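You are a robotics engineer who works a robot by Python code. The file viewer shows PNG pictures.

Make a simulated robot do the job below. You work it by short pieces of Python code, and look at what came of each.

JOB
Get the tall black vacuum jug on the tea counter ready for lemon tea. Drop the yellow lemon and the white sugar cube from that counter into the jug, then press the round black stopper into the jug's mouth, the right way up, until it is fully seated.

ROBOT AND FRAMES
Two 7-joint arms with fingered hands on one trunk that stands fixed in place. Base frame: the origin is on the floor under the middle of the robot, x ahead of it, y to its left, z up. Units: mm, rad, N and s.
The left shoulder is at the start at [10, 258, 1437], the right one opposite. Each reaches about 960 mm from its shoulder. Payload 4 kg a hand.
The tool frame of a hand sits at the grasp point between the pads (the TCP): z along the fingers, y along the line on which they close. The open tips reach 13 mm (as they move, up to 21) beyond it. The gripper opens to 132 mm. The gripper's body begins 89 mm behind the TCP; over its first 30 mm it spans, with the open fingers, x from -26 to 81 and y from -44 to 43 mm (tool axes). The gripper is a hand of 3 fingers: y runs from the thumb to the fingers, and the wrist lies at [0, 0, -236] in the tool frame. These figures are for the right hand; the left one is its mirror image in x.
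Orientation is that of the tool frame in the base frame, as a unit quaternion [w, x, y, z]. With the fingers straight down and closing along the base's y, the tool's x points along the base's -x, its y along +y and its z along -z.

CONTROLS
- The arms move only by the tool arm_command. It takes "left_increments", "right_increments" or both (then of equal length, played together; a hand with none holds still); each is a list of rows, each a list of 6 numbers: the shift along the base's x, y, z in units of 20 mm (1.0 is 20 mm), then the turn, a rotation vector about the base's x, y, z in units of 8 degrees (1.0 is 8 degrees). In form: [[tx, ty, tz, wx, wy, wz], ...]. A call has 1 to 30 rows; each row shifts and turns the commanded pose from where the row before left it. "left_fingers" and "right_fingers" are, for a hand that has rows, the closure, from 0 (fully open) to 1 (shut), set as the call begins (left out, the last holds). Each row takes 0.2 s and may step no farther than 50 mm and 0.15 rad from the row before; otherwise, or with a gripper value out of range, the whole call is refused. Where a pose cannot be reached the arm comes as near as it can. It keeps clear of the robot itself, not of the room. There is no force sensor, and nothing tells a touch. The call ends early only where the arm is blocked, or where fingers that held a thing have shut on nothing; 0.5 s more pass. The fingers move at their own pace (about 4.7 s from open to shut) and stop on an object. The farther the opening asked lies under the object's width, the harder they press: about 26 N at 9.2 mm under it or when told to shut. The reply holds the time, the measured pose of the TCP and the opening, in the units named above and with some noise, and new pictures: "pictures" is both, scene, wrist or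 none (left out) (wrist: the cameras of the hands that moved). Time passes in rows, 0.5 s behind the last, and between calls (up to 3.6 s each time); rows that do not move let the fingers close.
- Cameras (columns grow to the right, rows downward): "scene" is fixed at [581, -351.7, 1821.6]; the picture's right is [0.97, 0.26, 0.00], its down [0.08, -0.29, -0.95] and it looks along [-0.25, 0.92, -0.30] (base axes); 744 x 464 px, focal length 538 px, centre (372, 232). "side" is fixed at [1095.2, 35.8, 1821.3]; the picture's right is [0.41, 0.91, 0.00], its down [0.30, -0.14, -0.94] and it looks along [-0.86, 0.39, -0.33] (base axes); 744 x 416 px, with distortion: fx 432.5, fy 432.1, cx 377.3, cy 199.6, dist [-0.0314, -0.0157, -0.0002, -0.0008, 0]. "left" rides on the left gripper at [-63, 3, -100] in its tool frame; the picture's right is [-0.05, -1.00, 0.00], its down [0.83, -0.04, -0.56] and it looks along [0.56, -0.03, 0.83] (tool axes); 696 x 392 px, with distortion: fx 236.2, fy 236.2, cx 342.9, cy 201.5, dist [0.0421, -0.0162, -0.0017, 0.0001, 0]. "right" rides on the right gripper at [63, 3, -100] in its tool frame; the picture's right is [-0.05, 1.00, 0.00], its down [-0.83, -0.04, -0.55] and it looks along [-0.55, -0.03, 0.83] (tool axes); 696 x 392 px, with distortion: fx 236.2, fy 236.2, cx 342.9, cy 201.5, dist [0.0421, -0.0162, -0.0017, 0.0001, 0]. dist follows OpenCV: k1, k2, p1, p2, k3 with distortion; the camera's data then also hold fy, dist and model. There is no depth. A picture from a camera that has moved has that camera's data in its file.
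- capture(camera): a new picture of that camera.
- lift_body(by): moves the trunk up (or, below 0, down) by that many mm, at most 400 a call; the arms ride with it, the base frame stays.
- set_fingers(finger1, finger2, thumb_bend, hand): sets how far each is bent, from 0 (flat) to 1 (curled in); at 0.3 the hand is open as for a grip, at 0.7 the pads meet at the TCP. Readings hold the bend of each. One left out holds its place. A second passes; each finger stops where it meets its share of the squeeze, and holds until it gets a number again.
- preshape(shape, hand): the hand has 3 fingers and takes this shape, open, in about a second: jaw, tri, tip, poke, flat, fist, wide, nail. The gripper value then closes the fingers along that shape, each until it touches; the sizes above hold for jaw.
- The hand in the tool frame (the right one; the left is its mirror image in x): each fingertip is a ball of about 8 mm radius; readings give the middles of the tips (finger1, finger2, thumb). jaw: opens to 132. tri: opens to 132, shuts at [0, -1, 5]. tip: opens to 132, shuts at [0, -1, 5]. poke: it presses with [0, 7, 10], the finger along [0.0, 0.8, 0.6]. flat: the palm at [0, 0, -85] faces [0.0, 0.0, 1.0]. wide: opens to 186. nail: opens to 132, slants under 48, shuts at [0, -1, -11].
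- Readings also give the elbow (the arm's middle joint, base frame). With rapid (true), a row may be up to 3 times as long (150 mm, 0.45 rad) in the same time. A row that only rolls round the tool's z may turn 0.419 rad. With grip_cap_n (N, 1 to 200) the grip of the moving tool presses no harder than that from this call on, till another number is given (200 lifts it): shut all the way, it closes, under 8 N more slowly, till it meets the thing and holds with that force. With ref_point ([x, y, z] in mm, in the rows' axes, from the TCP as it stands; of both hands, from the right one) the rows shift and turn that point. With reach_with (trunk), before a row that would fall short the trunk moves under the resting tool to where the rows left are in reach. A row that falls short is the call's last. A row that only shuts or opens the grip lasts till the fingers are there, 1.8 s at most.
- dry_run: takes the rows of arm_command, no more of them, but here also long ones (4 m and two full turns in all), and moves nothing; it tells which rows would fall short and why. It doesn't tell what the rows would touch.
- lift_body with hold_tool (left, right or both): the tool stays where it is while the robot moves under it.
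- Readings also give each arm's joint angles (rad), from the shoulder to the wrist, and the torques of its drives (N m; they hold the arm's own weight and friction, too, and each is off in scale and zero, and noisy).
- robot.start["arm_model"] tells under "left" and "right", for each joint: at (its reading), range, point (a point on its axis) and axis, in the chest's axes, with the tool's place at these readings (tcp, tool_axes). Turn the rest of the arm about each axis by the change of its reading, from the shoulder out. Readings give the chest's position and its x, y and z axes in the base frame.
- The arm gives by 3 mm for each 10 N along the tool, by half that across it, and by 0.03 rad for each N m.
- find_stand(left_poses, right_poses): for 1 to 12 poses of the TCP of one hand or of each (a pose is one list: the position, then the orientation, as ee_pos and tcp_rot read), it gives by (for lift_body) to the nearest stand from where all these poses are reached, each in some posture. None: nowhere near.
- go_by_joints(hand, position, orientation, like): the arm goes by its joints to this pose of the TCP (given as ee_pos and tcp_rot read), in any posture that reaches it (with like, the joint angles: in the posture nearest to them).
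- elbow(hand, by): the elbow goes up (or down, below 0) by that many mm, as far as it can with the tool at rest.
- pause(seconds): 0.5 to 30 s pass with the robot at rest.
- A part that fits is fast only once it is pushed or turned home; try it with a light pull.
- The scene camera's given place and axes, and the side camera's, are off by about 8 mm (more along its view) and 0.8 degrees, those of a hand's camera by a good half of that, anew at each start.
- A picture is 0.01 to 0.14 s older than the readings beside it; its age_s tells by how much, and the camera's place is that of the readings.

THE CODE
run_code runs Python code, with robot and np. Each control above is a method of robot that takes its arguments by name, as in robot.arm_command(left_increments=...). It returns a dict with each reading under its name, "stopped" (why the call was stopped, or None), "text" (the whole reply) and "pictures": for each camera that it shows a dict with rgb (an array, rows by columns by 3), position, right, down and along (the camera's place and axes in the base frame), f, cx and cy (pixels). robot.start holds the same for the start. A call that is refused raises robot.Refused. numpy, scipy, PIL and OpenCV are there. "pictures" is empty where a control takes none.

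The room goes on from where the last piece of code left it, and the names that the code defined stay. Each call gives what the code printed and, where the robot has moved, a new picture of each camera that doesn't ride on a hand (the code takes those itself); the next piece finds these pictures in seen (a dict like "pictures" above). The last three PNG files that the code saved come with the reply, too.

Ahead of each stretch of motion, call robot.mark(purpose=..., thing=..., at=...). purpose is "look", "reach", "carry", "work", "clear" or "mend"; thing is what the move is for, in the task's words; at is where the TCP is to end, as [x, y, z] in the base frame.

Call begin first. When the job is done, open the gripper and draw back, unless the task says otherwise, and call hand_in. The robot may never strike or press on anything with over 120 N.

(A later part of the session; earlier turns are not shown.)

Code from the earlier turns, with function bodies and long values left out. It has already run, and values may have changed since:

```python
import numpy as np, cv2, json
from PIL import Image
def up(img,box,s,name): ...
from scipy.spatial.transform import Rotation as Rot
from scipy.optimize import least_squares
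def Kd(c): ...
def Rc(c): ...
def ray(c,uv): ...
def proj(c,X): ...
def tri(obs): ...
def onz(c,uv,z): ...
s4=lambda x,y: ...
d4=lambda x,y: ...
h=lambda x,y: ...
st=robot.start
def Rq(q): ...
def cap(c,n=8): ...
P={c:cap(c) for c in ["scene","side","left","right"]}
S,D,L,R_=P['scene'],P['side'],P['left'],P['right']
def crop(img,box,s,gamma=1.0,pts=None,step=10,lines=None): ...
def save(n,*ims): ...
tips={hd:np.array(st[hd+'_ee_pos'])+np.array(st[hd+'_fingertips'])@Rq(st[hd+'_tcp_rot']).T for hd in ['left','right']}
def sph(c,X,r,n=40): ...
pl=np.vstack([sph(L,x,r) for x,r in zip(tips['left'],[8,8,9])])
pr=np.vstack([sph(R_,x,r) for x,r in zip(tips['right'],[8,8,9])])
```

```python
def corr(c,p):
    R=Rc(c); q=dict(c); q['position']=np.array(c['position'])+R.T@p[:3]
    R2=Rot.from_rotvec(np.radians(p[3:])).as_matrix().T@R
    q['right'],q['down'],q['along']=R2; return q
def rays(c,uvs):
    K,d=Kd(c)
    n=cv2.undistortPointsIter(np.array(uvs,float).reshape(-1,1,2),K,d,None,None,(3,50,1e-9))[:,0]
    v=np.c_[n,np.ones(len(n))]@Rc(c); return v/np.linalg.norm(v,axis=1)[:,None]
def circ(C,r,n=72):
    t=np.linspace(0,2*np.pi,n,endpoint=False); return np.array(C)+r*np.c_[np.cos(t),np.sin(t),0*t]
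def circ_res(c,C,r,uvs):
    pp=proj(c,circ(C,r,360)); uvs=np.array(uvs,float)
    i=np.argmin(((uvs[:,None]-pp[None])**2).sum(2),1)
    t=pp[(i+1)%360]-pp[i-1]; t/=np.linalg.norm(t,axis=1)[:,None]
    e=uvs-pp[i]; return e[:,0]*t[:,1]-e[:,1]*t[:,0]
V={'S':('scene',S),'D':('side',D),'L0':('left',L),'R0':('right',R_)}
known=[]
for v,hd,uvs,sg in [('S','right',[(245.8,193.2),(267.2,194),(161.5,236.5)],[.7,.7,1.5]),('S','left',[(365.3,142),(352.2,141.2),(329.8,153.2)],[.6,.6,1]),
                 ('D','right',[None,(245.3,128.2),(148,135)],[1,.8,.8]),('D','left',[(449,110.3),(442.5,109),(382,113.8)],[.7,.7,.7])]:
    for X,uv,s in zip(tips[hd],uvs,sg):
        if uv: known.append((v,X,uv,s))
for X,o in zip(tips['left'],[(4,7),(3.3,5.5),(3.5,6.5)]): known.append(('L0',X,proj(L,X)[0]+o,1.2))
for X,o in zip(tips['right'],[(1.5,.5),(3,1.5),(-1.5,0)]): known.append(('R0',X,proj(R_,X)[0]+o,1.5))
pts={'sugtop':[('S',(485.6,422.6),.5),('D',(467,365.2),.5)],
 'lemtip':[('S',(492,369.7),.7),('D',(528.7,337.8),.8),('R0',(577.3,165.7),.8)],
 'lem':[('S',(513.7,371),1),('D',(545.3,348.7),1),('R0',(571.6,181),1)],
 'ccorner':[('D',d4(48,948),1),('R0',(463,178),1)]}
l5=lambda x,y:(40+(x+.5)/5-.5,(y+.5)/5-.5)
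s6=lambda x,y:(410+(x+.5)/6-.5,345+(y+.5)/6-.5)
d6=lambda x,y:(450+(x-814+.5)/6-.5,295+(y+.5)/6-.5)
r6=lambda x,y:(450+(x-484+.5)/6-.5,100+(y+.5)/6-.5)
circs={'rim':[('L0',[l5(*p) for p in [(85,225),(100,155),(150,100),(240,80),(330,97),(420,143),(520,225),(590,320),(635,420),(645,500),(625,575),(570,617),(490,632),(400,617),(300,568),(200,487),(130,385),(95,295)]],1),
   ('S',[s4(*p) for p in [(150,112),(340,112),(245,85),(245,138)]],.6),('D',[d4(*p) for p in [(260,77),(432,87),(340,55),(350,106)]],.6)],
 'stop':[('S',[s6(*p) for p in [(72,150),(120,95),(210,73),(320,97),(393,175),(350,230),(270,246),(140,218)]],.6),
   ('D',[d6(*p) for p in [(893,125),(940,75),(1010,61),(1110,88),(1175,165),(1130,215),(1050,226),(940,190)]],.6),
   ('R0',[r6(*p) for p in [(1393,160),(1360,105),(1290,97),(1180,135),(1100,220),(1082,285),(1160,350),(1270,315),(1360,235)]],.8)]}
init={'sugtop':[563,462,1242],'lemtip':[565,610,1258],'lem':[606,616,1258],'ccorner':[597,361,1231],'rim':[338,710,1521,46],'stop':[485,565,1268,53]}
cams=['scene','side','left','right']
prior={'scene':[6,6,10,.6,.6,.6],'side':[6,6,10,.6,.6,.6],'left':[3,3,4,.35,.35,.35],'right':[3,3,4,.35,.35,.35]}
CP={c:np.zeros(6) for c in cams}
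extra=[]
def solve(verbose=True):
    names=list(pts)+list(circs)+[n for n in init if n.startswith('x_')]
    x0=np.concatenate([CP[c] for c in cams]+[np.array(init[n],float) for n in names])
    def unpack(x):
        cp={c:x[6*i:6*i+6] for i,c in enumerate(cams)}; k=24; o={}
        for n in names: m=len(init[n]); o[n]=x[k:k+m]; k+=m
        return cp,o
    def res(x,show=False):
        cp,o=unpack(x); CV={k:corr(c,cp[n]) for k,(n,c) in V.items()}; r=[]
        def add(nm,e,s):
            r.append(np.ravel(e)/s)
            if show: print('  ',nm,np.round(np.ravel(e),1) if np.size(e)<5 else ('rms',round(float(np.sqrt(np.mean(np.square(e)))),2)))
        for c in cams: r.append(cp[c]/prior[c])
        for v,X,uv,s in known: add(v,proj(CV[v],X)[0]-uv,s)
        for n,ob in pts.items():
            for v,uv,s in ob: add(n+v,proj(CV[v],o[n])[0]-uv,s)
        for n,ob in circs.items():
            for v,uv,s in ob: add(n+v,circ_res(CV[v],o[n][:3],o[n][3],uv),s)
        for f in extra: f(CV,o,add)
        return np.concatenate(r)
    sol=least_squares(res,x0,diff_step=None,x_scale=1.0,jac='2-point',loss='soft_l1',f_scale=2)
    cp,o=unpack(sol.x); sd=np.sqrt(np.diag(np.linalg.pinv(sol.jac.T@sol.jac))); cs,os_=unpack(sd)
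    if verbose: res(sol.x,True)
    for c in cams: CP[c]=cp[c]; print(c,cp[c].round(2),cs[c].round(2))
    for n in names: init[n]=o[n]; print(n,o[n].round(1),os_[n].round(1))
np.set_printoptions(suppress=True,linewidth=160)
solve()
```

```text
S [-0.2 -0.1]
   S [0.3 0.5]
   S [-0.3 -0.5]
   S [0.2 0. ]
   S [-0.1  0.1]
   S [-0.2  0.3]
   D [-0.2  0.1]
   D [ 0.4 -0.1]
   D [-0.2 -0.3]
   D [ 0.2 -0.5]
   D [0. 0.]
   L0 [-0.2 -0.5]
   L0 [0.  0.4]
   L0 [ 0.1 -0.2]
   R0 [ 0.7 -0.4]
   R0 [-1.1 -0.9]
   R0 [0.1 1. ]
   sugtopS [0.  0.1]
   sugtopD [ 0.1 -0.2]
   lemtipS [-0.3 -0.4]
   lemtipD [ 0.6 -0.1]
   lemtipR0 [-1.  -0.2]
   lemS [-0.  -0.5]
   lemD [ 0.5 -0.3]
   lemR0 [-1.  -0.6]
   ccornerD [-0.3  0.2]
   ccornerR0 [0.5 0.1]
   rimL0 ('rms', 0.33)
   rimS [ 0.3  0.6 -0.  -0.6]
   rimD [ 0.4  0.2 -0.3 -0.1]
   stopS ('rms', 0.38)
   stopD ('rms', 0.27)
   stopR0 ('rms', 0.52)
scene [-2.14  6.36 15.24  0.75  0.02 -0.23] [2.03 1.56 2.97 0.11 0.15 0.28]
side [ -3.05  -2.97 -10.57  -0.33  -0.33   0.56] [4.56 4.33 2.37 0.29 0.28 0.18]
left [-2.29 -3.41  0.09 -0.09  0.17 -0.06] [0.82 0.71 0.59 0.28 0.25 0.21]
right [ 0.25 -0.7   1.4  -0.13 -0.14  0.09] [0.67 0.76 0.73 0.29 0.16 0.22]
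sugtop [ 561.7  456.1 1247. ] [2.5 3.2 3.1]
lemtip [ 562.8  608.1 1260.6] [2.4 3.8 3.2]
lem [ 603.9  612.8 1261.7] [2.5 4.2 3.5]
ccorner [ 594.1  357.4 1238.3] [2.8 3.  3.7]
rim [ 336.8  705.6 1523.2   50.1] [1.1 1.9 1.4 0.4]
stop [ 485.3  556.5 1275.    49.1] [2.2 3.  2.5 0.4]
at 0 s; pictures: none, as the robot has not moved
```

```python
def C(v): n,c=V[v]; return corr(c,CP[n])
Sc,Dc,Lc,Rc_=C('S'),C('D'),C('L0'),C('R0')
inner=[l5(*p) for p in [(108,235),(150,140),(260,113),(400,160),(520,255),(600,385),(622,500),(570,600),(480,617),(300,555),(150,385)]]
print('inner r',[round(float(np.linalg.norm(onz(Lc,u,1523.2)[:2]-init['rim'][:2])),1) for u in inner])
for nm,ob in {'disp top far':[(Sc,s4(655,125)),(Dc,d4(670,185))],'disp top near':[(Sc,h(1243,530)),(Dc,h(1208,552))],'lid near':[(Sc,h(1292,88)),(Dc,h(1300,42))],'lid far':[(Sc,h(972,100)),(Dc,h(1222,62))],
   'vent top far':[(Sc,s4(683,255)),(Dc,d4(645,320))],'vent bottom near':[(Sc,h(1171,738)),(Dc,d4(623,850))],'vent bottom far':[(Sc,s4(664,519)),(Rc_,h(1296,348))],
   'tank bot near':[(Sc,h(1240,500)),(Dc,h(1222,518))],'hood':[(Sc,h(985,100)),(Dc,h(1105,64))]}.items():
    X,e=tri(ob); print(nm,X,e,(X[0]+X[1])/2**.5)
for uv in [s4(614,598),h(1200,824),(500,344),(544,378)]:
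    for z in (1235,1245): X=onz(Sc,uv,z); print('bottom edge',X,(X[0]+X[1])/2**.5)
print('sugar corners',[onz(Sc,s6(*p),1247) for p in [(418,450),(474,447),(494,484),(436,488)]],[onz(Dc,d6(*p),1247) for p in [(886,428),(913,399),(953,418),(927,448)]])
def lemon_contour(c,box):
    x0,y0,x1,y1=box; s=4
    im=cv2.resize(c['rgb'][y0:y1,x0:x1],None,fx=s,fy=s,interpolation=cv2.INTER_CUBIC).astype(float)
    m=((im[...,1]-im[...,2])/(im[...,1]+10)>.42)&(im[...,1]>45)
    cs,_=cv2.findContours(m.astype(np.uint8),cv2.RETR_EXTERNAL,cv2.CHAIN_APPROX_NONE); k=max(cs,key=cv2.contourArea)[:,0]
    return ((k+.5)/s-.5+[x0,y0])[::max(1,len(k)//60)]
lc={'S':lemon_contour(S,(485,350,540,392)),'D':lemon_contour(D,(522,328,566,368)),'R0':lemon_contour(R_,(553,162,592,197))}
def ell_res(c,p,uv):
    Rm=Rot.from_euler('z',p[3],degrees=True).as_matrix(); sc=np.array([p[4],p[5],p[5]])
    o=((c['position']-p[:3])@Rm)/sc; v=(rays(c,uv)@Rm)/sc; v/=np.linalg.norm(v,axis=1)[:,None]
    return (np.linalg.norm(np.cross(o,v),axis=1)-1)*p[5]
sol=least_squares(lambda p:np.concatenate([ell_res(C(v),p,uv) for v,uv in lc.items()]),[604,613,1262,7,35,27],loss='soft_l1')
print('lemon',sol.x.round(1),np.std(sol.fun))
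sx=init['stop']
ov=lambda c:np.vstack([proj(c,circ(sx[:3],49.1,40)),proj(c,circ(sx[:3]-[0,0,24],49.1,40)),proj(c,circ([sx[0],sx[1],1235],42,40))])
save('c.png',crop(S['rgb'],(410,345,490,410),9,.5,ov(Sc)),crop(D['rgb'],(450,295,520,355),9,.5,ov(Dc)))
save('b.png',crop(S['rgb'],(410,345,490,410),9,.4,step=0),crop(D['rgb'],(450,295,520,355),9,.4,step=0))
rx=init['rim']
ov=lambda c:np.vstack([proj(c,circ(rx[:3],50,40)),proj(c,circ([rx[0],rx[1],1235],72,40))])
save('a.png',crop(S['rgb'],(340,200,440,370),5,.5,ov(Sc)),crop(D['rgb'],(455,165,550,310),6,.5,ov(Dc)))
```

```text
inner r [46.4, 46.1, 45.0, 45.0, 46.0, 45.6, 45.9, 46.9, 46.2, 47.3, 45.9]
disp top far [ 542.2  740.3 1520.6] [0.3, 0.3] 906.8644468717472
disp top near [ 750.1  534.6 1519.5] [0.1, 0.1] 908.4200817903576
lid near [ 742.6  546.2 1852.2] [2.1, 2.1] 911.3192195932226
lid far [ 503.5  780.6 1851.4] [0.3, 0.3] 907.9958177216455
vent top far [ 561.4  713.9 1460.6] [1.1, 1.1] 901.7732780472039
vent bottom near [ 720.7  554.  1318.3] [0.3, 0.3] 901.349013978492
vent bottom far [ 562.3  718.4 1315.8] [1.3, 1.3] 905.5916546656113
tank bot near [ 747.   547.1 1541.1] [0.9, 0.9] 915.066885533511
hood [ 524.9  611.4 1846. ] [0.5, 0.5] 803.4854354622738
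bottom edge [ 536.9  777.5 1235. ] 929.421153191598
bottom edge [ 537.6  758.1 1245. ] 916.1982563834096
bottom edge [ 754.6  558.1 1235. ] 928.2190716635808
bottom edge [ 751.5  542.5 1245. ] 914.9961748553924
bottom edge [ 574.4  764.5 1235. ] 946.7452693306685
bottom edge [ 574.5  745.3 1245. ] 933.2395298100054
bottom edge [ 663.2  646.4 1235. ] 926.0270406419025
bottom edge [ 661.7  629.3 1245. ] 912.8748545118328
sugar corners [array([ 550.8,  461.9, 1247. ]), array([ 565.9,  467.5, 1247. ]), array([ 572.3,  452. , 1247. ]), array([ 556.8,  446. , 1247. ])] [array([ 559.2,  445.2, 1247. ]), array([ 551.7,  460.9, 1247. ]), array([ 564.7,  467.2, 1247. ]), array([ 572.4,  451.6, 1247. ])]
lemon [ 602.8  611.3 1263.    -6.6   34.6   26. ] 1.4050310465027454
at 0 s; pictures: c.png, b.png, a.png
```

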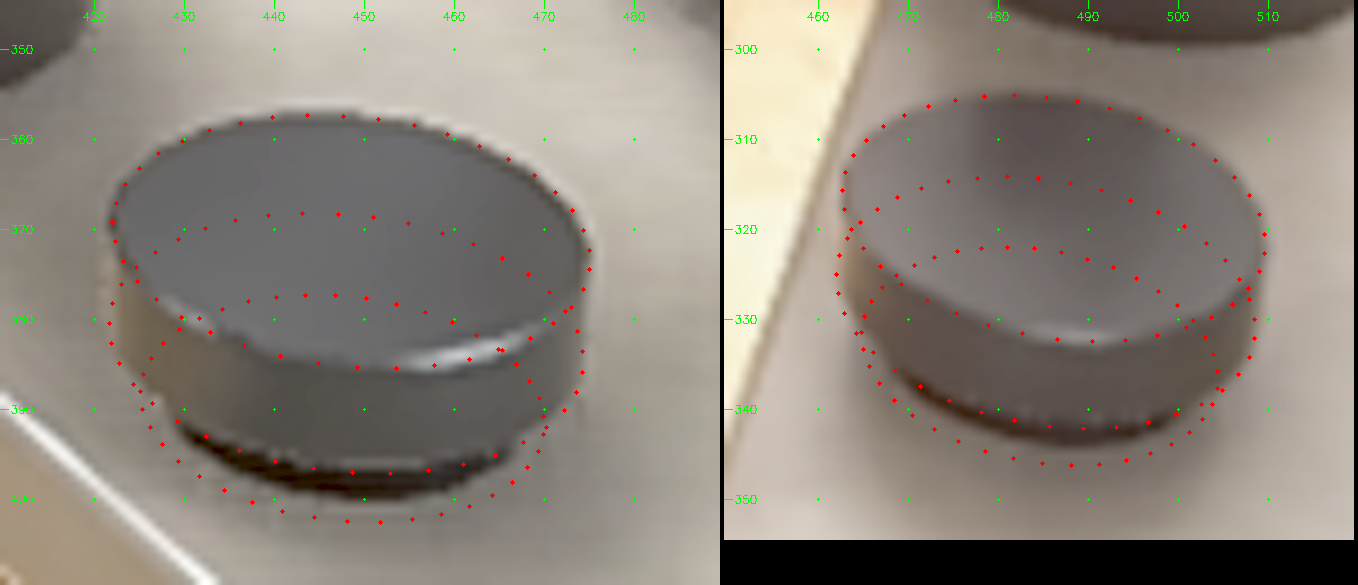

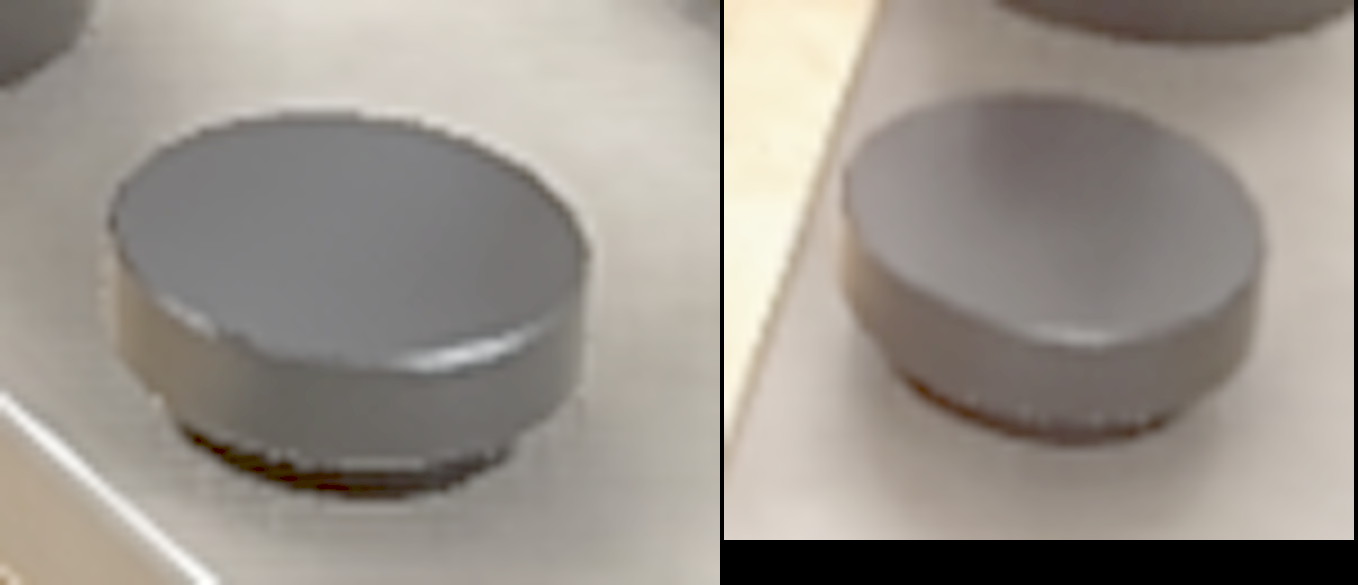

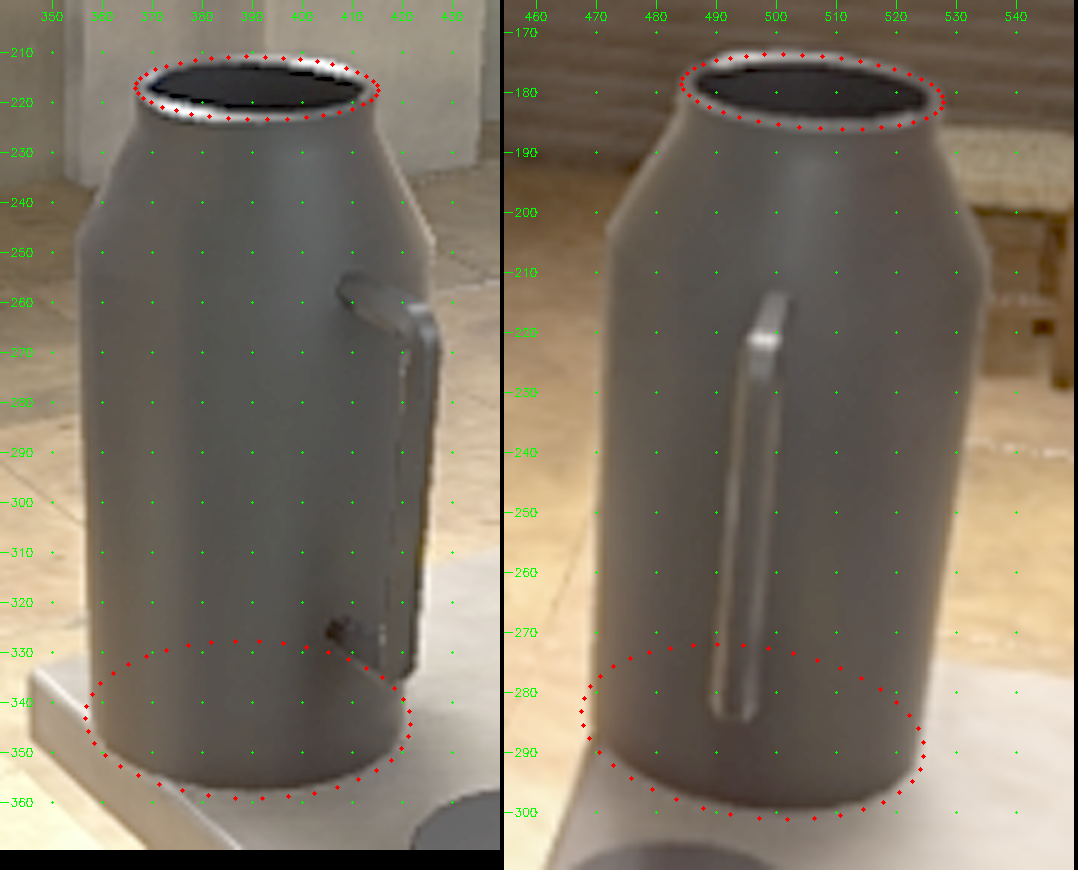

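```python
save('a.png',crop(S['rgb'],(290,0,570,100),5,.7))
save('b.png',crop(D['rgb'],(500,0,744,80),6,.7))
save('c.png',crop(S['rgb'],(485,345,545,395),8,.7,lc['S']),crop(D['rgb'],(520,325,570,372),8,.7,lc['D']),crop(R_['rgb'],(550,160,595,200),8,.7,lc['R0']))
```

```text
at 0 s; pictures: a.png, b.png, c.png
```

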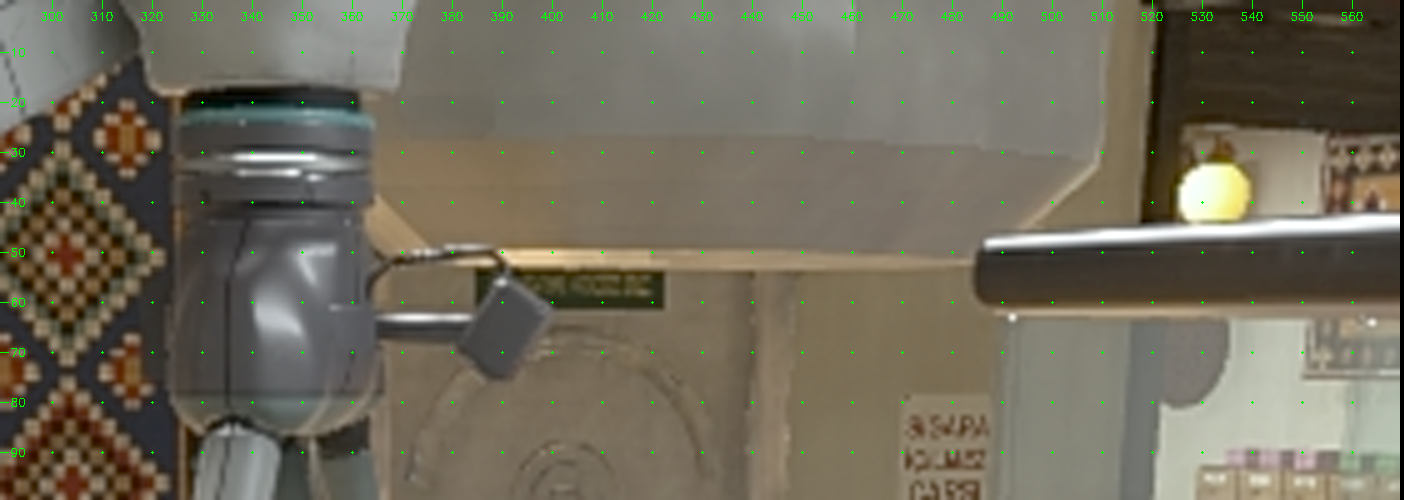

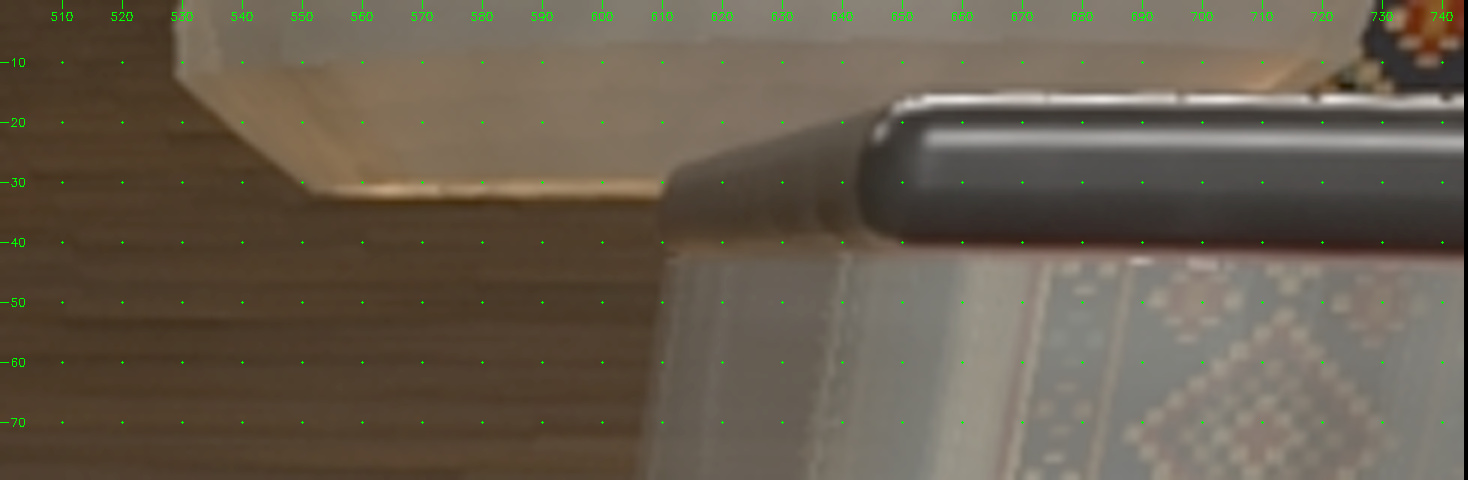

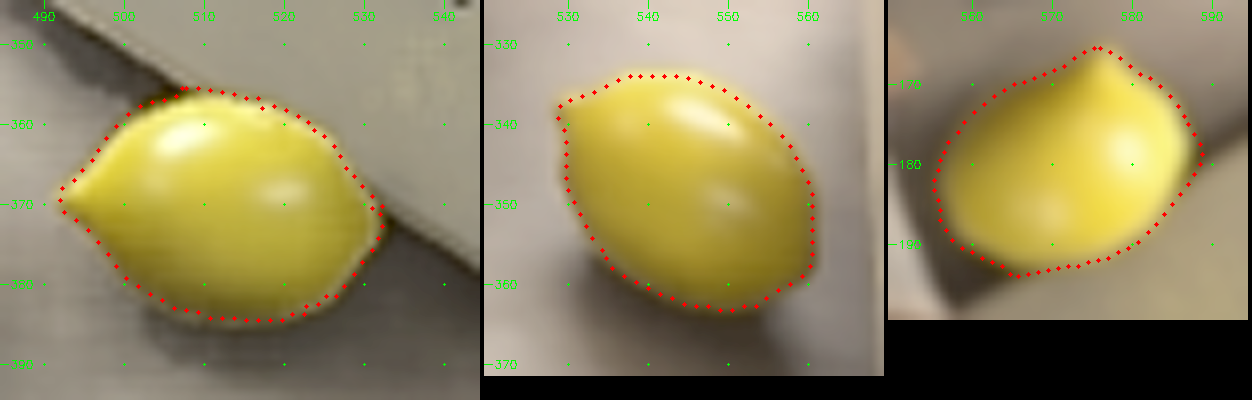

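```python
print('lemon ends',tri([(Sc,(532.5,372.5)),(Dc,(560.3,358.5))]),init['lemtip'])
# lantern
def lres(p):
    r=[]
    for c,uv in [(Sc,(509.5,32)),(Dc,(528.7,12)),(Dc,(726,9))]:
        o,v=ray(c,uv); d=v[:2]/np.linalg.norm(v[:2]); e=p[:2]-o[:2]; r.append(abs(d[0]*e[1]-d[1]*e[0])-p[2])
    return r
print('lantern',least_squares(lres,[380,950,190]).x)
AM=st['arm_model']['left']
def fk(q,state):
    Rw=np.array(state['chest axes']).T; pw=np.array(state['chest position'])
    R=np.eye(3); t=np.zeros(3); ps=[];ax=[]
    for i in range(7):
        p=R@np.array(AM['point'][i])+t; a=R@np.array(AM['axis'][i]); a/=np.linalg.norm(a)
        ps.append(Rw@p+pw); ax.append(Rw@a)
        Q=Rot.from_rotvec(a*(q[i]-AM['at'][i])).as_matrix(); R=Q@R; t=Q@(t-p)+p
    T=Rw@(R@np.array(AM['tcp'])+t)+pw; RT=Rw@R@np.array(AM['tool_axes']).T
    ps=np.array(ps);ax=np.array(ax)
    J=np.vstack([np.cross(ax,T-ps).T,ax.T])
    return T,RT,ps,J
def ori(yaw,tilt):
    return Rot.from_euler('z',yaw,degrees=True).as_matrix()@Rot.from_euler('y',-tilt,degrees=True).as_matrix()@np.diag([-1.,1,-1])
def quat(R): x,y,z,w=Rot.from_matrix(R).as_quat(); return [w,x,y,z]
from scipy.spatial.transform import Slerp
def path(p0,R0,wps,R1,v=36,blend=40,rspan=(0,1),w=0.11,acc=12,vend=None):
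    # polyline with rounded corners, eased speed
    Pn=[np.array(p0,float)]+[np.array(p,float) for p in wps]; dense=[Pn[0]]
    bl=blend if np.ndim(blend) else [blend]*len(Pn)
    for i in range(1,len(Pn)-1):
        a,b,c=Pn[i-1],Pn[i],Pn[i+1]; la=np.linalg.norm(b-a); lb=np.linalg.norm(c-b)
        da=min(bl[i-1],la*(.9 if i==1 else .5)); db=min(bl[i-1],lb*(.9 if i==len(Pn)-2 else .5))
        A=b+(a-b)/la*da; B=b+(c-b)/lb*db
        for t in np.linspace(0,1,15): dense.append((1-t)**2*A+2*t*(1-t)*b+t*t*B)
    dense.append(Pn[-1]); dense=np.array(dense); s=np.r_[0,np.cumsum(np.linalg.norm(np.diff(dense,axis=0),axis=1))]; Lg=s[-1]
    rv=Rot.from_matrix(R1@R0.T).as_rotvec()
    for n in range(1,200):
        k=np.arange(n); sp=np.minimum(np.minimum((k+.6)*acc,(n-k-.4)*acc),v)
        if sp.sum()<Lg: continue
        f=np.r_[0,np.cumsum(sp)/sp.sum()]
        g=np.clip((f-rspan[0])/(rspan[1]-rspan[0]),0,1); g=.5*g+.5*(3*g*g-2*g**3)
        if np.diff(g).max()*np.linalg.norm(rv)<=w: break
    X=np.c_[[np.interp(f*Lg,s,dense[:,j]) for j in range(3)]].T
    Rs=[Rot.from_rotvec(rv*x).as_matrix()@R0 for x in g]
    rows=[list(map(float,np.r_[(X[i+1]-X[i])/20,np.degrees(rv*(g[i+1]-g[i]))/8])) for i in range(n)]
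    return rows,X,Rs
def sim(q,X,Rs,state):
    q=np.array(q,float); lo,hi=np.array(AM['range']).T; out=[]
    for x,Rr in zip(X,Rs):
        for it in range(30):
            T,RT,ps,J=fk(q,state); e=np.r_[(x-T)/300,Rot.from_matrix(Rr@RT.T).as_rotvec()]; J=J.copy(); J[:3]/=300
            q=np.clip(q+J.T@np.linalg.solve(J@J.T+1e-5*np.eye(6),e),lo,hi)
        out.append((q.copy(),ps[3],ps[5],np.linalg.norm(e)))
    return out
cur=st; cp_=np.array(st['left_ee_pos']); cR=Rq(st['left_tcp_rot'])
print(fk(st['left_joint angles'],st)[0])
Rl=ori(28,35); lem=np.array([603.5,612,1262.])
g=lem-Rl[:,2]*9; pre=g-Rl[:,2]*75
rows,X,Rs=path(cp_,cR,[g-Rl[:,2]*160,pre],Rl,rspan=(0,.9))
print(len(rows),g,pre)
for x,o in zip(X,sim(st['left_joint angles'],X,Rs,st)): print(x.round(),o[0].round(2),o[1].round(),o[2].round(),round(o[3],4))
r2,_,_=path(pre,Rl,[g],Rl)
d=robot.dry_run(left_increments=rows+r2); print(d)
```

```text
lemon ends (array([ 638.6,  615.7, 1261.6]), [0.3, 0.3]) [ 562.84888745  608.08343038 1260.5543405 ]
lantern [ 323.8587987  1031.62634054  215.29472909]
[ 311.95979722  467.66694922 1703.92987274]
16 [ 598.9420586   609.57649957 1269.3723684 ] [ 560.95921356  589.38066262 1330.80877172]
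[ 316.  469. 1701.] [ 2.83 -0.26  1.79  1.3   0.4   2.   -2.74] [ 118.  199. 1754.] [ 316.  469. 1937.] 0.0
[ 320.  471. 1695.] [ 2.83 -0.27  1.79  1.31  0.41  1.99 -2.74] [ 120.  198. 1754.] [ 318.  471. 1932.] 0.0
[ 330.  476. 1680.] [ 2.81 -0.28  1.8   1.36  0.43  1.93 -2.72] [ 124.  195. 1752.] [ 324.  474. 1917.] 0.0
[ 346.  483. 1656.] [ 2.79 -0.29  1.81  1.43  0.47  1.85 -2.7 ] [ 130.  190. 1748.] [ 333.  480. 1892.] 0.0
[ 365.  493. 1628.] [ 2.77 -0.3   1.83  1.51  0.53  1.74 -2.67] [ 137.  185. 1744.] [ 341.  486. 1863.] 0.0
[ 383.  502. 1600.] [ 2.75 -0.32  1.84  1.6   0.59  1.62 -2.64] [ 144.  180. 1740.] [ 347.  490. 1834.] 0.0
[ 402.  511. 1572.] [ 2.73 -0.33  1.86  1.68  0.66  1.51 -2.61] [ 151.  176. 1736.] [ 353.  494. 1803.] 0.0
[ 421.  520. 1544.] [ 2.7  -0.34  1.89  1.75  0.74  1.38 -2.6 ] [ 158.  173. 1731.] [ 359.  497. 1771.] 0.0
[ 440.  529. 1517.] [ 2.68 -0.34  1.92  1.83  0.83  1.26 -2.59] [ 166.  171. 1727.] [ 365.  499. 1739.] 0.0
[ 459.  538. 1489.] [ 2.65 -0.34  1.97  1.89  0.92  1.13 -2.59] [ 174.  172. 1722.] [ 371.  500. 1705.] 0.0
[ 477.  547. 1461.] [ 2.63 -0.33  2.02  1.94  1.02  1.01 -2.6 ] [ 183.  176. 1718.] [ 380.  502. 1671.] 0.0
[ 496.  556. 1433.] [ 2.6  -0.3   2.08  1.97  1.13  0.89 -2.62] [ 194.  183. 1713.] [ 390.  504. 1637.] 0.0
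[ 515.  565. 1405.] [ 2.57 -0.27  2.14  1.98  1.24  0.78 -2.66] [ 205.  194. 1708.] [ 401.  507. 1604.] 0.0
[ 533.  574. 1376.] [ 2.53 -0.22  2.21  1.98  1.35  0.67 -2.72] [ 217.  209. 1702.] [ 414.  512. 1571.] 0.0
[ 548.  583. 1352.] [ 2.49 -0.17  2.25  1.95  1.42  0.62 -2.76] [ 231.  224. 1693.] [ 428.  519. 1545.] 0.0
[ 557.  588. 1337.] [ 2.46 -0.14  2.27  1.92  1.45  0.59 -2.78] [ 240.  234. 1687.] [ 438.  524. 1530.] 0.0
[ 561.  589. 1331.] [ 2.44 -0.13  2.28  1.91  1.46  0.58 -2.79] [ 243.  237. 1684.] [ 441.  526. 1524.] 0.0
{'stopped': None, 'text': 'every row is in reach\nleft fingertips at the last pose, as now bent (base frame): [[574.0, 680.0, 1275.0], [557.0, 671.0, 1261.0], [635.0, 544.0, 1269.0]]', 'every row is in reach': '', 'left fingertips at the last pose, as now bent (base frame)': [[574.0, 680.0, 1275.0], [557.0, 671.0, 1261.0], [635.0, 544.0, 1269.0]], 'pictures': {}}
at 0 s; pictures: scene, side
```

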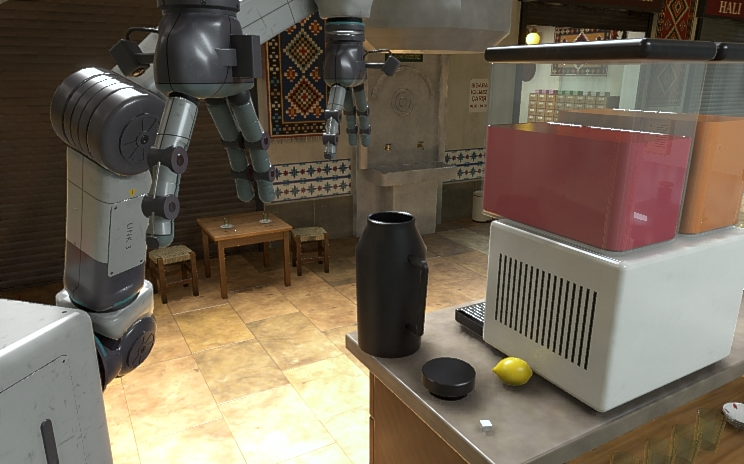

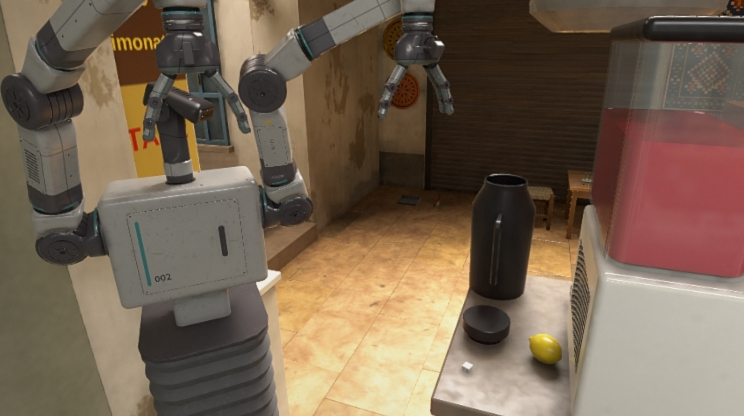

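```python
def move(wps,R1=None,fingers=None,pad=0,**kw):
    global cp_,cR,cur
    R1=cR if R1 is None else R1
    ex={k:kw.pop(k) for k in ['grip_cap_n'] if k in kw}
    rows,X,Rs=path(cp_,cR,wps,R1,**kw); rows=rows+[[0.]*6]*pad
    assert len(rows)<=30,len(rows)
    if fingers is not None: ex['left_fingers']=fingers
    cur=robot.arm_command(left_increments=rows,**ex)
    cp_=X[-1].copy(); cR=R1.copy()
    if cur['stopped']: print(cur['text']); cp_=np.array(cur['left_ee_pos']); cR=Rq(cur['left_tcp_rot'])
    show(); return cur
def show():
    print('t',cur['t'],'stop',cur['stopped'],'pos',cur['left_ee_pos'],'cmd',cp_.round(1),'rot err',np.degrees(Rot.from_matrix(Rq(cur['left_tcp_rot'])@cR.T).as_rotvec()).round(2))
    print('  open',cur['left_opening'],cur['left_bend'],cur['left_fingertips'])
    print('  q',cur['left_joint angles'],'tau',cur['left_joint torques'],'elbow',cur['left_elbow'],'chest',cur['chest position'])
Rl=ori(25,35); g=lem-Rl[:,2]*9; pre=g-Rl[:,2]*70
robot.mark(purpose="reach",thing="yellow lemon",at=list(map(float,g)))
move([g-Rl[:,2]*160,pre],Rl,fingers=0.41,rspan=(0,.9))
L1=cap('left'); S1=cap('scene'); D1=cap('side'); st1=cur
L1c=corr(L1,CP['left'])
ov=np.vstack([proj(L1c,[lem,init['lemtip'],init['sugtop']]),proj(L1c,circ(init['stop'][:3],49,40))])
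save('a.png',crop(L1['rgb'],(0,0,696,392),2,.8,ov,step=50))
```

```text
t 4.5 stop None pos [561.8, 591.1, 1328.5] cmd [ 562.4  592.9 1326.7] rot err [ 0.05 -0.04 -0.16]
  open 76.9 [0.47, 0.47, 0.47] [[-12.3, 46.1, 6.4], [12.2, 45.7, 6.1], [0.3, -48.3, 3.3]]
  q [2.517, -0.058, 2.332, 1.913, 1.396, 0.532, -2.847] tau [21.09, -5.34, -4.65, -8.14, 0.73, -0.06, 0.0] elbow [227.4, 261.5, 1700.2] chest [-27.0, 2.6, 1436.1]
at 4 s; pictures: scene, side, a.png
```

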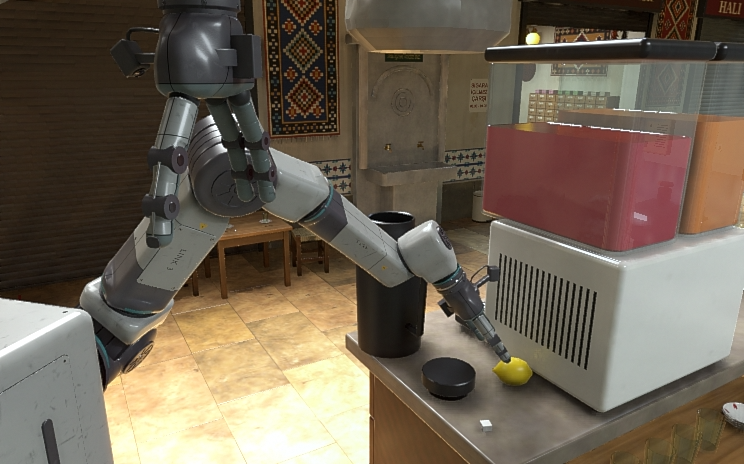

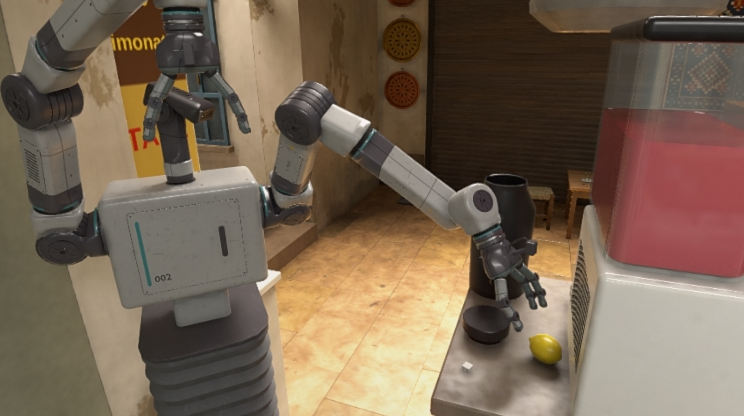

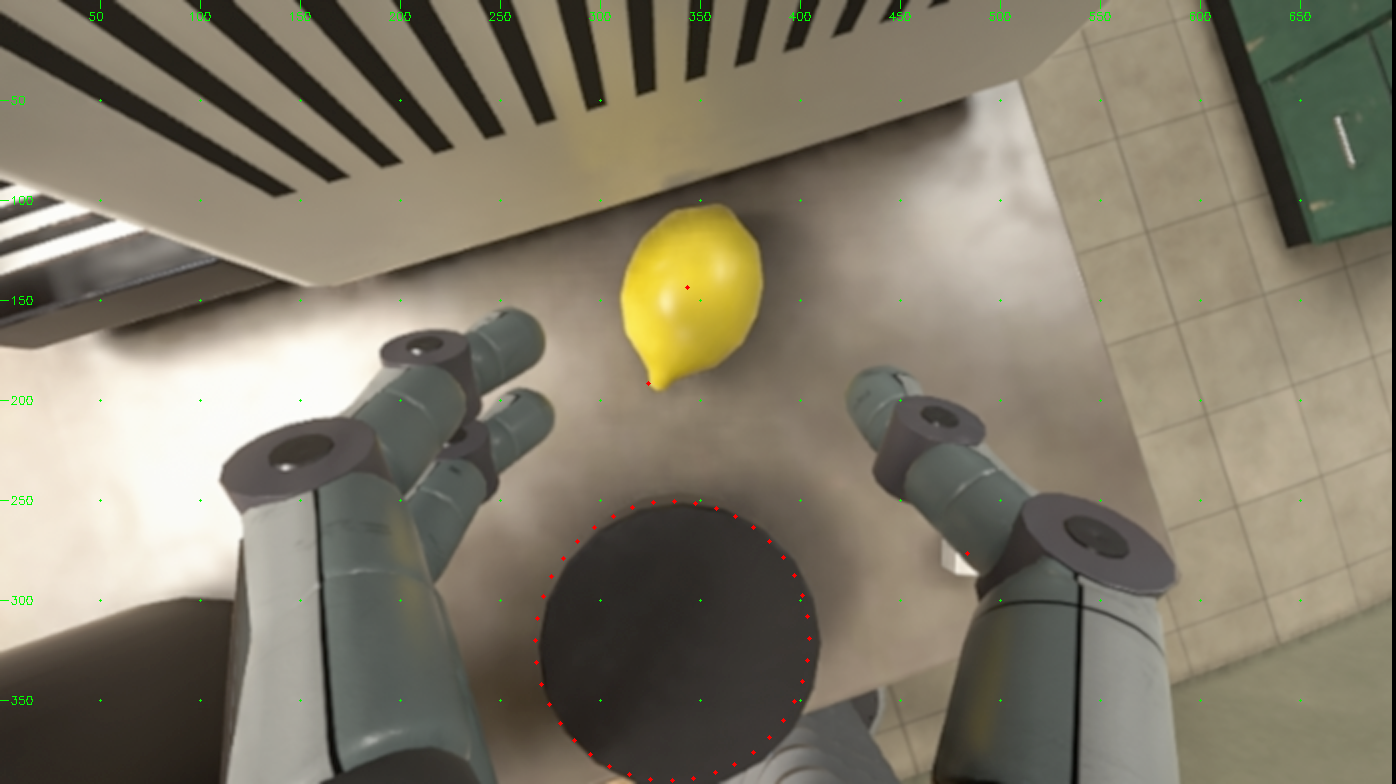

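```python
from scipy.ndimage import map_coordinates, gaussian_filter
def edges(c,Cn,r,rng=7,n=48,sign=0,sel=None,thr=0.02):
    g_=gaussian_filter(c['rgb'].astype(float).mean(2),.6); g_=g_/ (g_.mean())
    pp=proj(c,circ(Cn,r,n)); cen=pp.mean(0); out=[]
    for i in range(n):
        if sel is not None and not sel(i*360/n,pp[i]): continue
        t=pp[(i+1)%n]-pp[i-1]; nn=np.array([t[1],-t[0]])/np.linalg.norm(t)
        if nn@(pp[i]-cen)<0: nn=-nn
        s=np.arange(-rng,rng+.01,.1); q=pp[i]+s[:,None]*nn
        if q.min()<1 or q[:,0].max()>g_.shape[1]-2 or q[:,1].max()>g_.shape[0]-2: continue
        d=np.gradient(map_coordinates(g_,[q[:,1],q[:,0]],order=3),s); d=d*sign if sign else abs(d)
        k=d.argmax()
        if d[k]>thr and 0<k<len(s)-1: out.append(q[k])
    return np.array(out)
e1=edges(L1c,init['stop'][:3],49.3,rng=8,sign=1,sel=lambda a,p:p[1]>262)
lc['L1']=lemon_contour(L1,(300,98,392,200))
def tipsof(s,hd='left'): return np.array(s[hd+'_ee_pos'])+np.array(s[hd+'_fingertips'])@Rq(s[hd+'_tcp_rot']).T
rr=robot.capture(camera='left'); print(rr.keys(), rr['text'][:300])
print(L1['position'], np.array(st1['left_ee_pos'])+Rq(st1['left_tcp_rot'])@(Rq(st['left_tcp_rot']).T@(L['position']-st['left_ee_pos'])))
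T1=tipsof(st1)
pl=np.vstack([sph(L1c,x,r) for x,r in zip(T1,[8,8,9])])
save('a.png',crop(L1['rgb'],(220,90,500,392),4,.7,np.vstack([e1,lc['L1'],pl])))
save('b.png',crop(S1['rgb'],(425,250,540,390),6,.6,proj(Sc,T1)),crop(D1['rgb'],(465,225,575,370),6,.6,proj(Dc,T1)))
```

```text
dict_keys(['stopped', 'text', 'taken', 'pictures']) taken
[ 555.2  590.9 1447.4] [ 554.38738172  591.79072657 1448.22533561]
at 4 s; pictures: a.png, b.png
```

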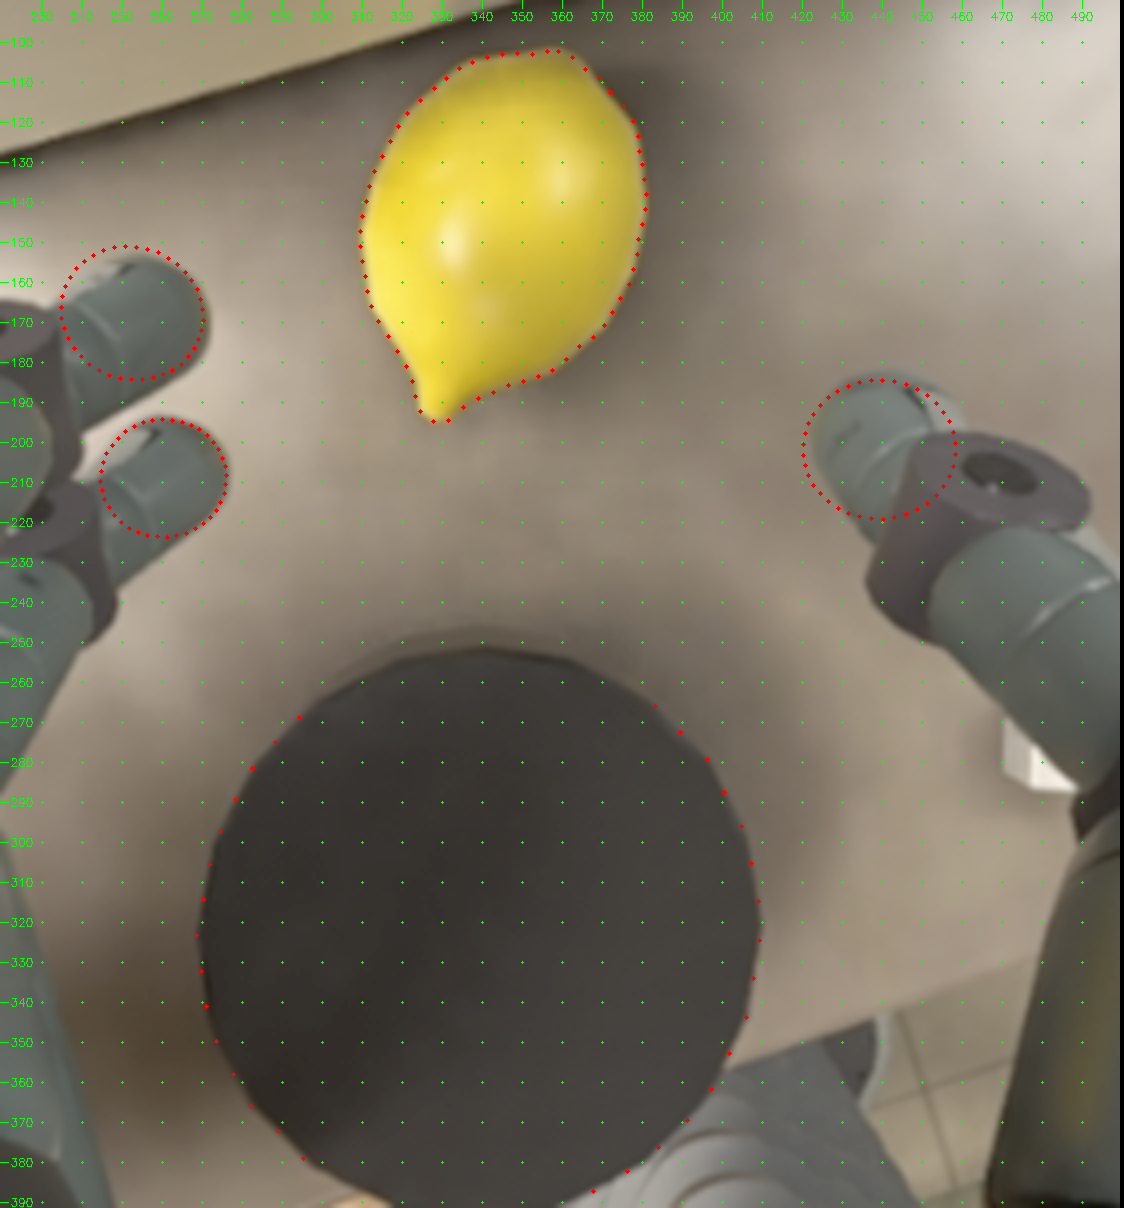

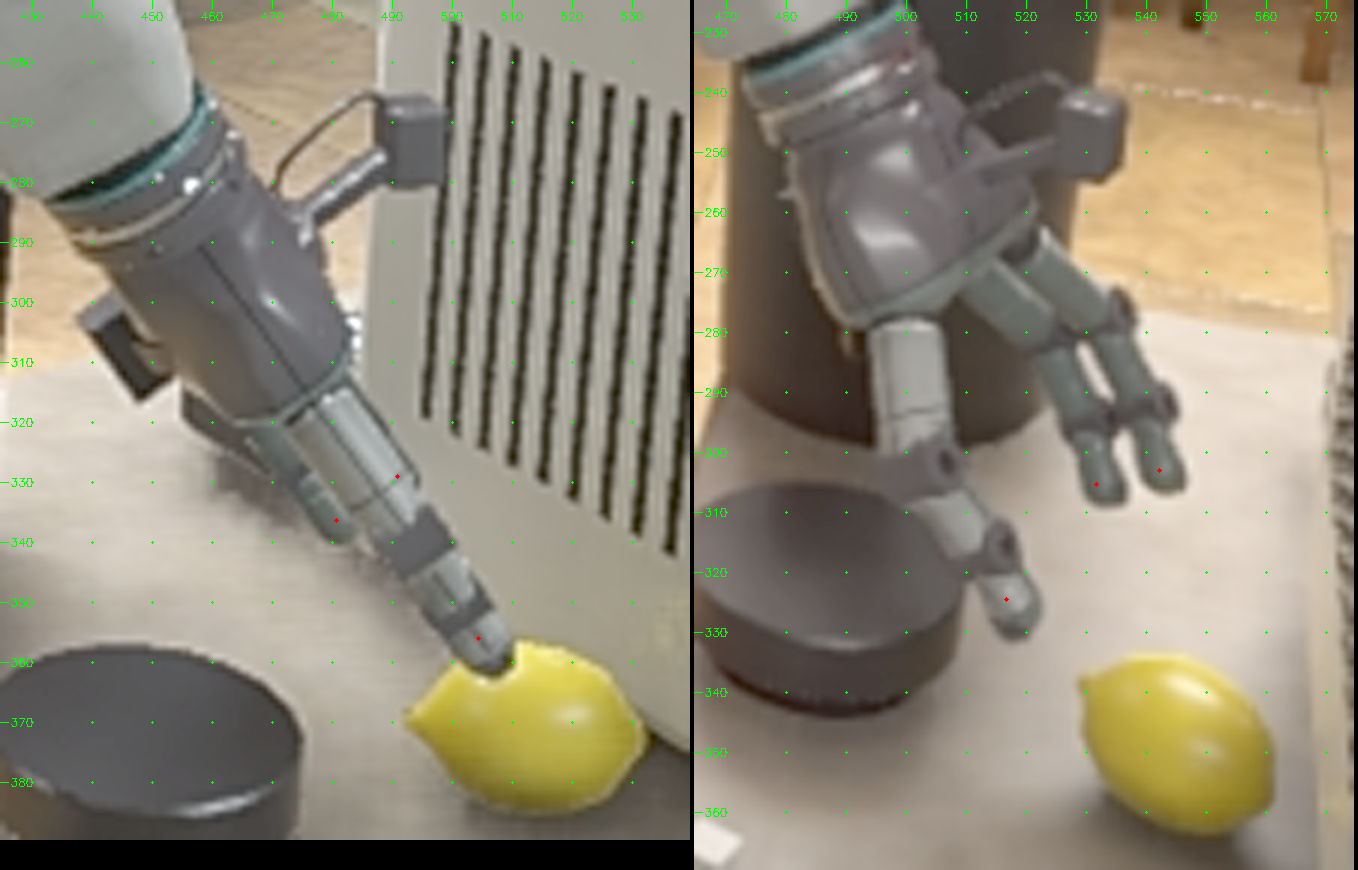

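```python
VP={}
def solve(verbose=False):
    names=list(pts)+list(circs)+[n for n in init if n.startswith('x_')]
    vs=[k for k in V if V[k][0]=='left']
    x0=np.concatenate([CP[c] for c in cams]+[VP.get(k,np.zeros(6)) for k in vs]+[np.array(init[n],float) for n in names])
    def unpack(x):
        cp={c:x[6*i:6*i+6] for i,c in enumerate(cams+vs)}; k=6*len(cp); o={}
        for n in names: m=len(init[n]); o[n]=x[k:k+m]; k+=m
        return cp,o
    def res(dx,show=False):
        cp,o=unpack(x0+dx); CV={k:corr(c,cp[n]+cp.get(k,0)) for k,(n,c) in V.items()}; r=[]
        def add(nm,e,s):
            r.append(np.ravel(e)/s)
            if show: print('  ',nm,np.round(np.ravel(e),1) if np.size(e)<5 else ('rms',round(float(np.sqrt(np.mean(np.square(e)))),2)),end=';')
        for c in cams: r.append(cp[c]/prior[c])
        for k in vs: r.append(cp[k]/[.7,.7,.7,.15,.15,.15])
        for v,X,uv,s in known: add(v,proj(CV[v],X)[0]-uv,s)
        for n,ob in pts.items():
            for v,uv,s in ob: add(n+v,proj(CV[v],o[n])[0]-uv,s)
        for n,ob in circs.items():
            for v,uv,s in ob: add(n+v,circ_res(CV[v],o[n][:3],o[n][3],uv),s)
        for f in extra: f(CV,o,add)
        return np.concatenate(r)
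    def jac(dx):
        r0=res(dx); return np.array([(res(dx+1e-3*e)-r0)/1e-3 for e in np.eye(len(dx))]).T
    sol=least_squares(res,np.zeros_like(x0)+.1,jac=jac,loss='soft_l1',f_scale=2,max_nfev=14)
    cp,o=unpack(x0+sol.x); sd=np.sqrt(np.diag(np.linalg.pinv(sol.jac.T@sol.jac))); cs,os_=unpack(sd)
    if verbose: res(sol.x,True); print()
    for c in cams: CP[c]=cp[c]; print(c,cp[c].round(2),cs[c].round(2))
    for k in vs: VP[k]=cp[k]; print(k,cp[k].round(2))
    for n in names: init[n]=o[n]; print(n,o[n].round(1),os_[n].round(1))
def C(v): n,c=V[v]; return corr(c,CP[n]+VP.get(v,0))
V['L1']=('left',L1)
circs['stop'].append(('L1',e1,1.2))
pts['lemtip'].append(('L1',(328,194),1.5)); pts['lem'].append(('L1',(345.5,144.5),2))
pts['sugc']=[('L1',(477.5,287),1),('S',s6(418,450),.7),('D',d6(913,399),.7)]; init['sugc']=[551,462,1247]
for X,o in zip(T1,[(1.5,2),(.3,-.5),(2,-1)]): known.append(('L1',X,proj(L1c,X)[0]+o,1.5))
for X,uv in zip(T1,[(542.8,303.3),(532.8,305.5),(518,326.3)]): known.append(('D',X,uv,.8))
known.append(('S',T1[2],(505.8,357.5),.8)); known.append(('S',T1[1],(481,336.2),.8))
import time; t0=time.time(); solve(True); print(time.time()-t0)
sol=least_squares(lambda p:np.concatenate([ell_res(C(v),p,uv)*(2 if v=='L1' else 1) for v,uv in lc.items()]),[604,613,1262,7,35,27],loss='soft_l1')
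print('lemon',sol.x.round(1),np.std(sol.fun))
Sc,Dc=C('S'),C('D')
o,v=ray(C('L1'),(470.5,282.3)); X=init['sugc']; tt=(X[:2]-o[:2])@v[:2]/(v[:2]@v[:2]); print('cube foot',o+tt*v)
```

```text
S [-0.3 -0.2];   S [0.3 0.4];   S [-0.7 -0.4];   S [0.4 0.1];   S [-0.   0.2];   S [-0.1  0.3];   D [-0.3  0.2];   D [-0.1 -0. ];   D [ 0.1 -0.1];   D [ 0.5 -0.3];   D [0.2 0.2];   L0 [-0.2 -0.4];   L0 [0.1 0.5];   L0 [ 0.3 -0.4];   R0 [ 0.7 -0.5];   R0 [-1.1 -1.1];   R0 [0.2 1.1];   L1 [-0.4 -2.2];   L1 [0.8 0.4];   L1 [-0.5  0.5];   D [0.2 0.2];   D [-0.3  0.4];   D [-0.4 -1.2];   S [-1.2 -1. ];   S [-0.2  0.6];   sugtopS [0.  0.2];   sugtopD [ 0.1 -0.2];   lemtipS [-0.4 -0.4];   lemtipD [ 0.3 -0.3];   lemtipR0 [-1.2 -0.1];   lemtipL1 [-0.2 -0.4];   lemS [-0.2 -0.4];   lemD [ 0.4 -0.5];   lemR0 [-1.1 -0.8];   lemL1 [ 0.1 -0.6];   ccornerD [-0.3  0.2];   ccornerR0 [0.5 0.1];   sugcL1 [-0.1  0. ];   sugcS [0.3 0.2];   sugcD [-0.1 -0.3];   rimL0 ('rms', 0.31);   rimS [ 0.3  0.5 -0.  -0.7];   rimD [ 0.3  0.2 -0.4 -0.2];   stopS ('rms', 0.35);   stopD ('rms', 0.32);   stopR0 ('rms', 0.58);   stopL1 ('rms', 0.34);
scene [-2.99  6.52 17.42  0.79  0.06 -0.24] [1.75 1.21 2.08 0.09 0.12 0.13]
side [-4.07 -0.99 -7.82 -0.15 -0.3   0.62] [4.11 3.14 1.47 0.2  0.26 0.09]
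left [-2.69 -3.37  0.28 -0.14  0.18  0.04] [0.84 0.8  0.71 0.25 0.24 0.2 ]
right [ 0.25 -0.79  1.38 -0.17 -0.15  0.14] [0.56 0.65 0.73 0.23 0.09 0.19]
L0 [ 0.11 -0.15 -0.09 -0.01  0.06 -0.03]
L1 [-0.24 -0.01  0.1  -0.01 -0.03  0.03]
sugtop [ 561.1  454.3 1249.5] [1.1 1.7 1.6]
lemtip [ 562.3  604.8 1263.6] [0.9 1.1 1.6]
lem [ 602.8  610.2 1264.1] [1.1 1.4 1.9]
ccorner [ 593.4  356.1 1240.9] [2.2 2.  2.9]
sugc [ 550.7  459.1 1250. ] [0.9 1.  1.2]
rim [ 336.9  704.2 1524.2   49.8] [1.  1.5 1.1 0.4]
stop [ 485.3  554.6 1277.5   49.2] [0.6 0.6 0.8 0.3]
2.8803155422210693
lemon [ 601.3  609.5 1264.7    1.1   33.9   26. ] 1.8609404831024892
cube foot [ 551.29334554  459.09460758 1239.56433451]
at 4 s; pictures: none, as the robot has not moved
```

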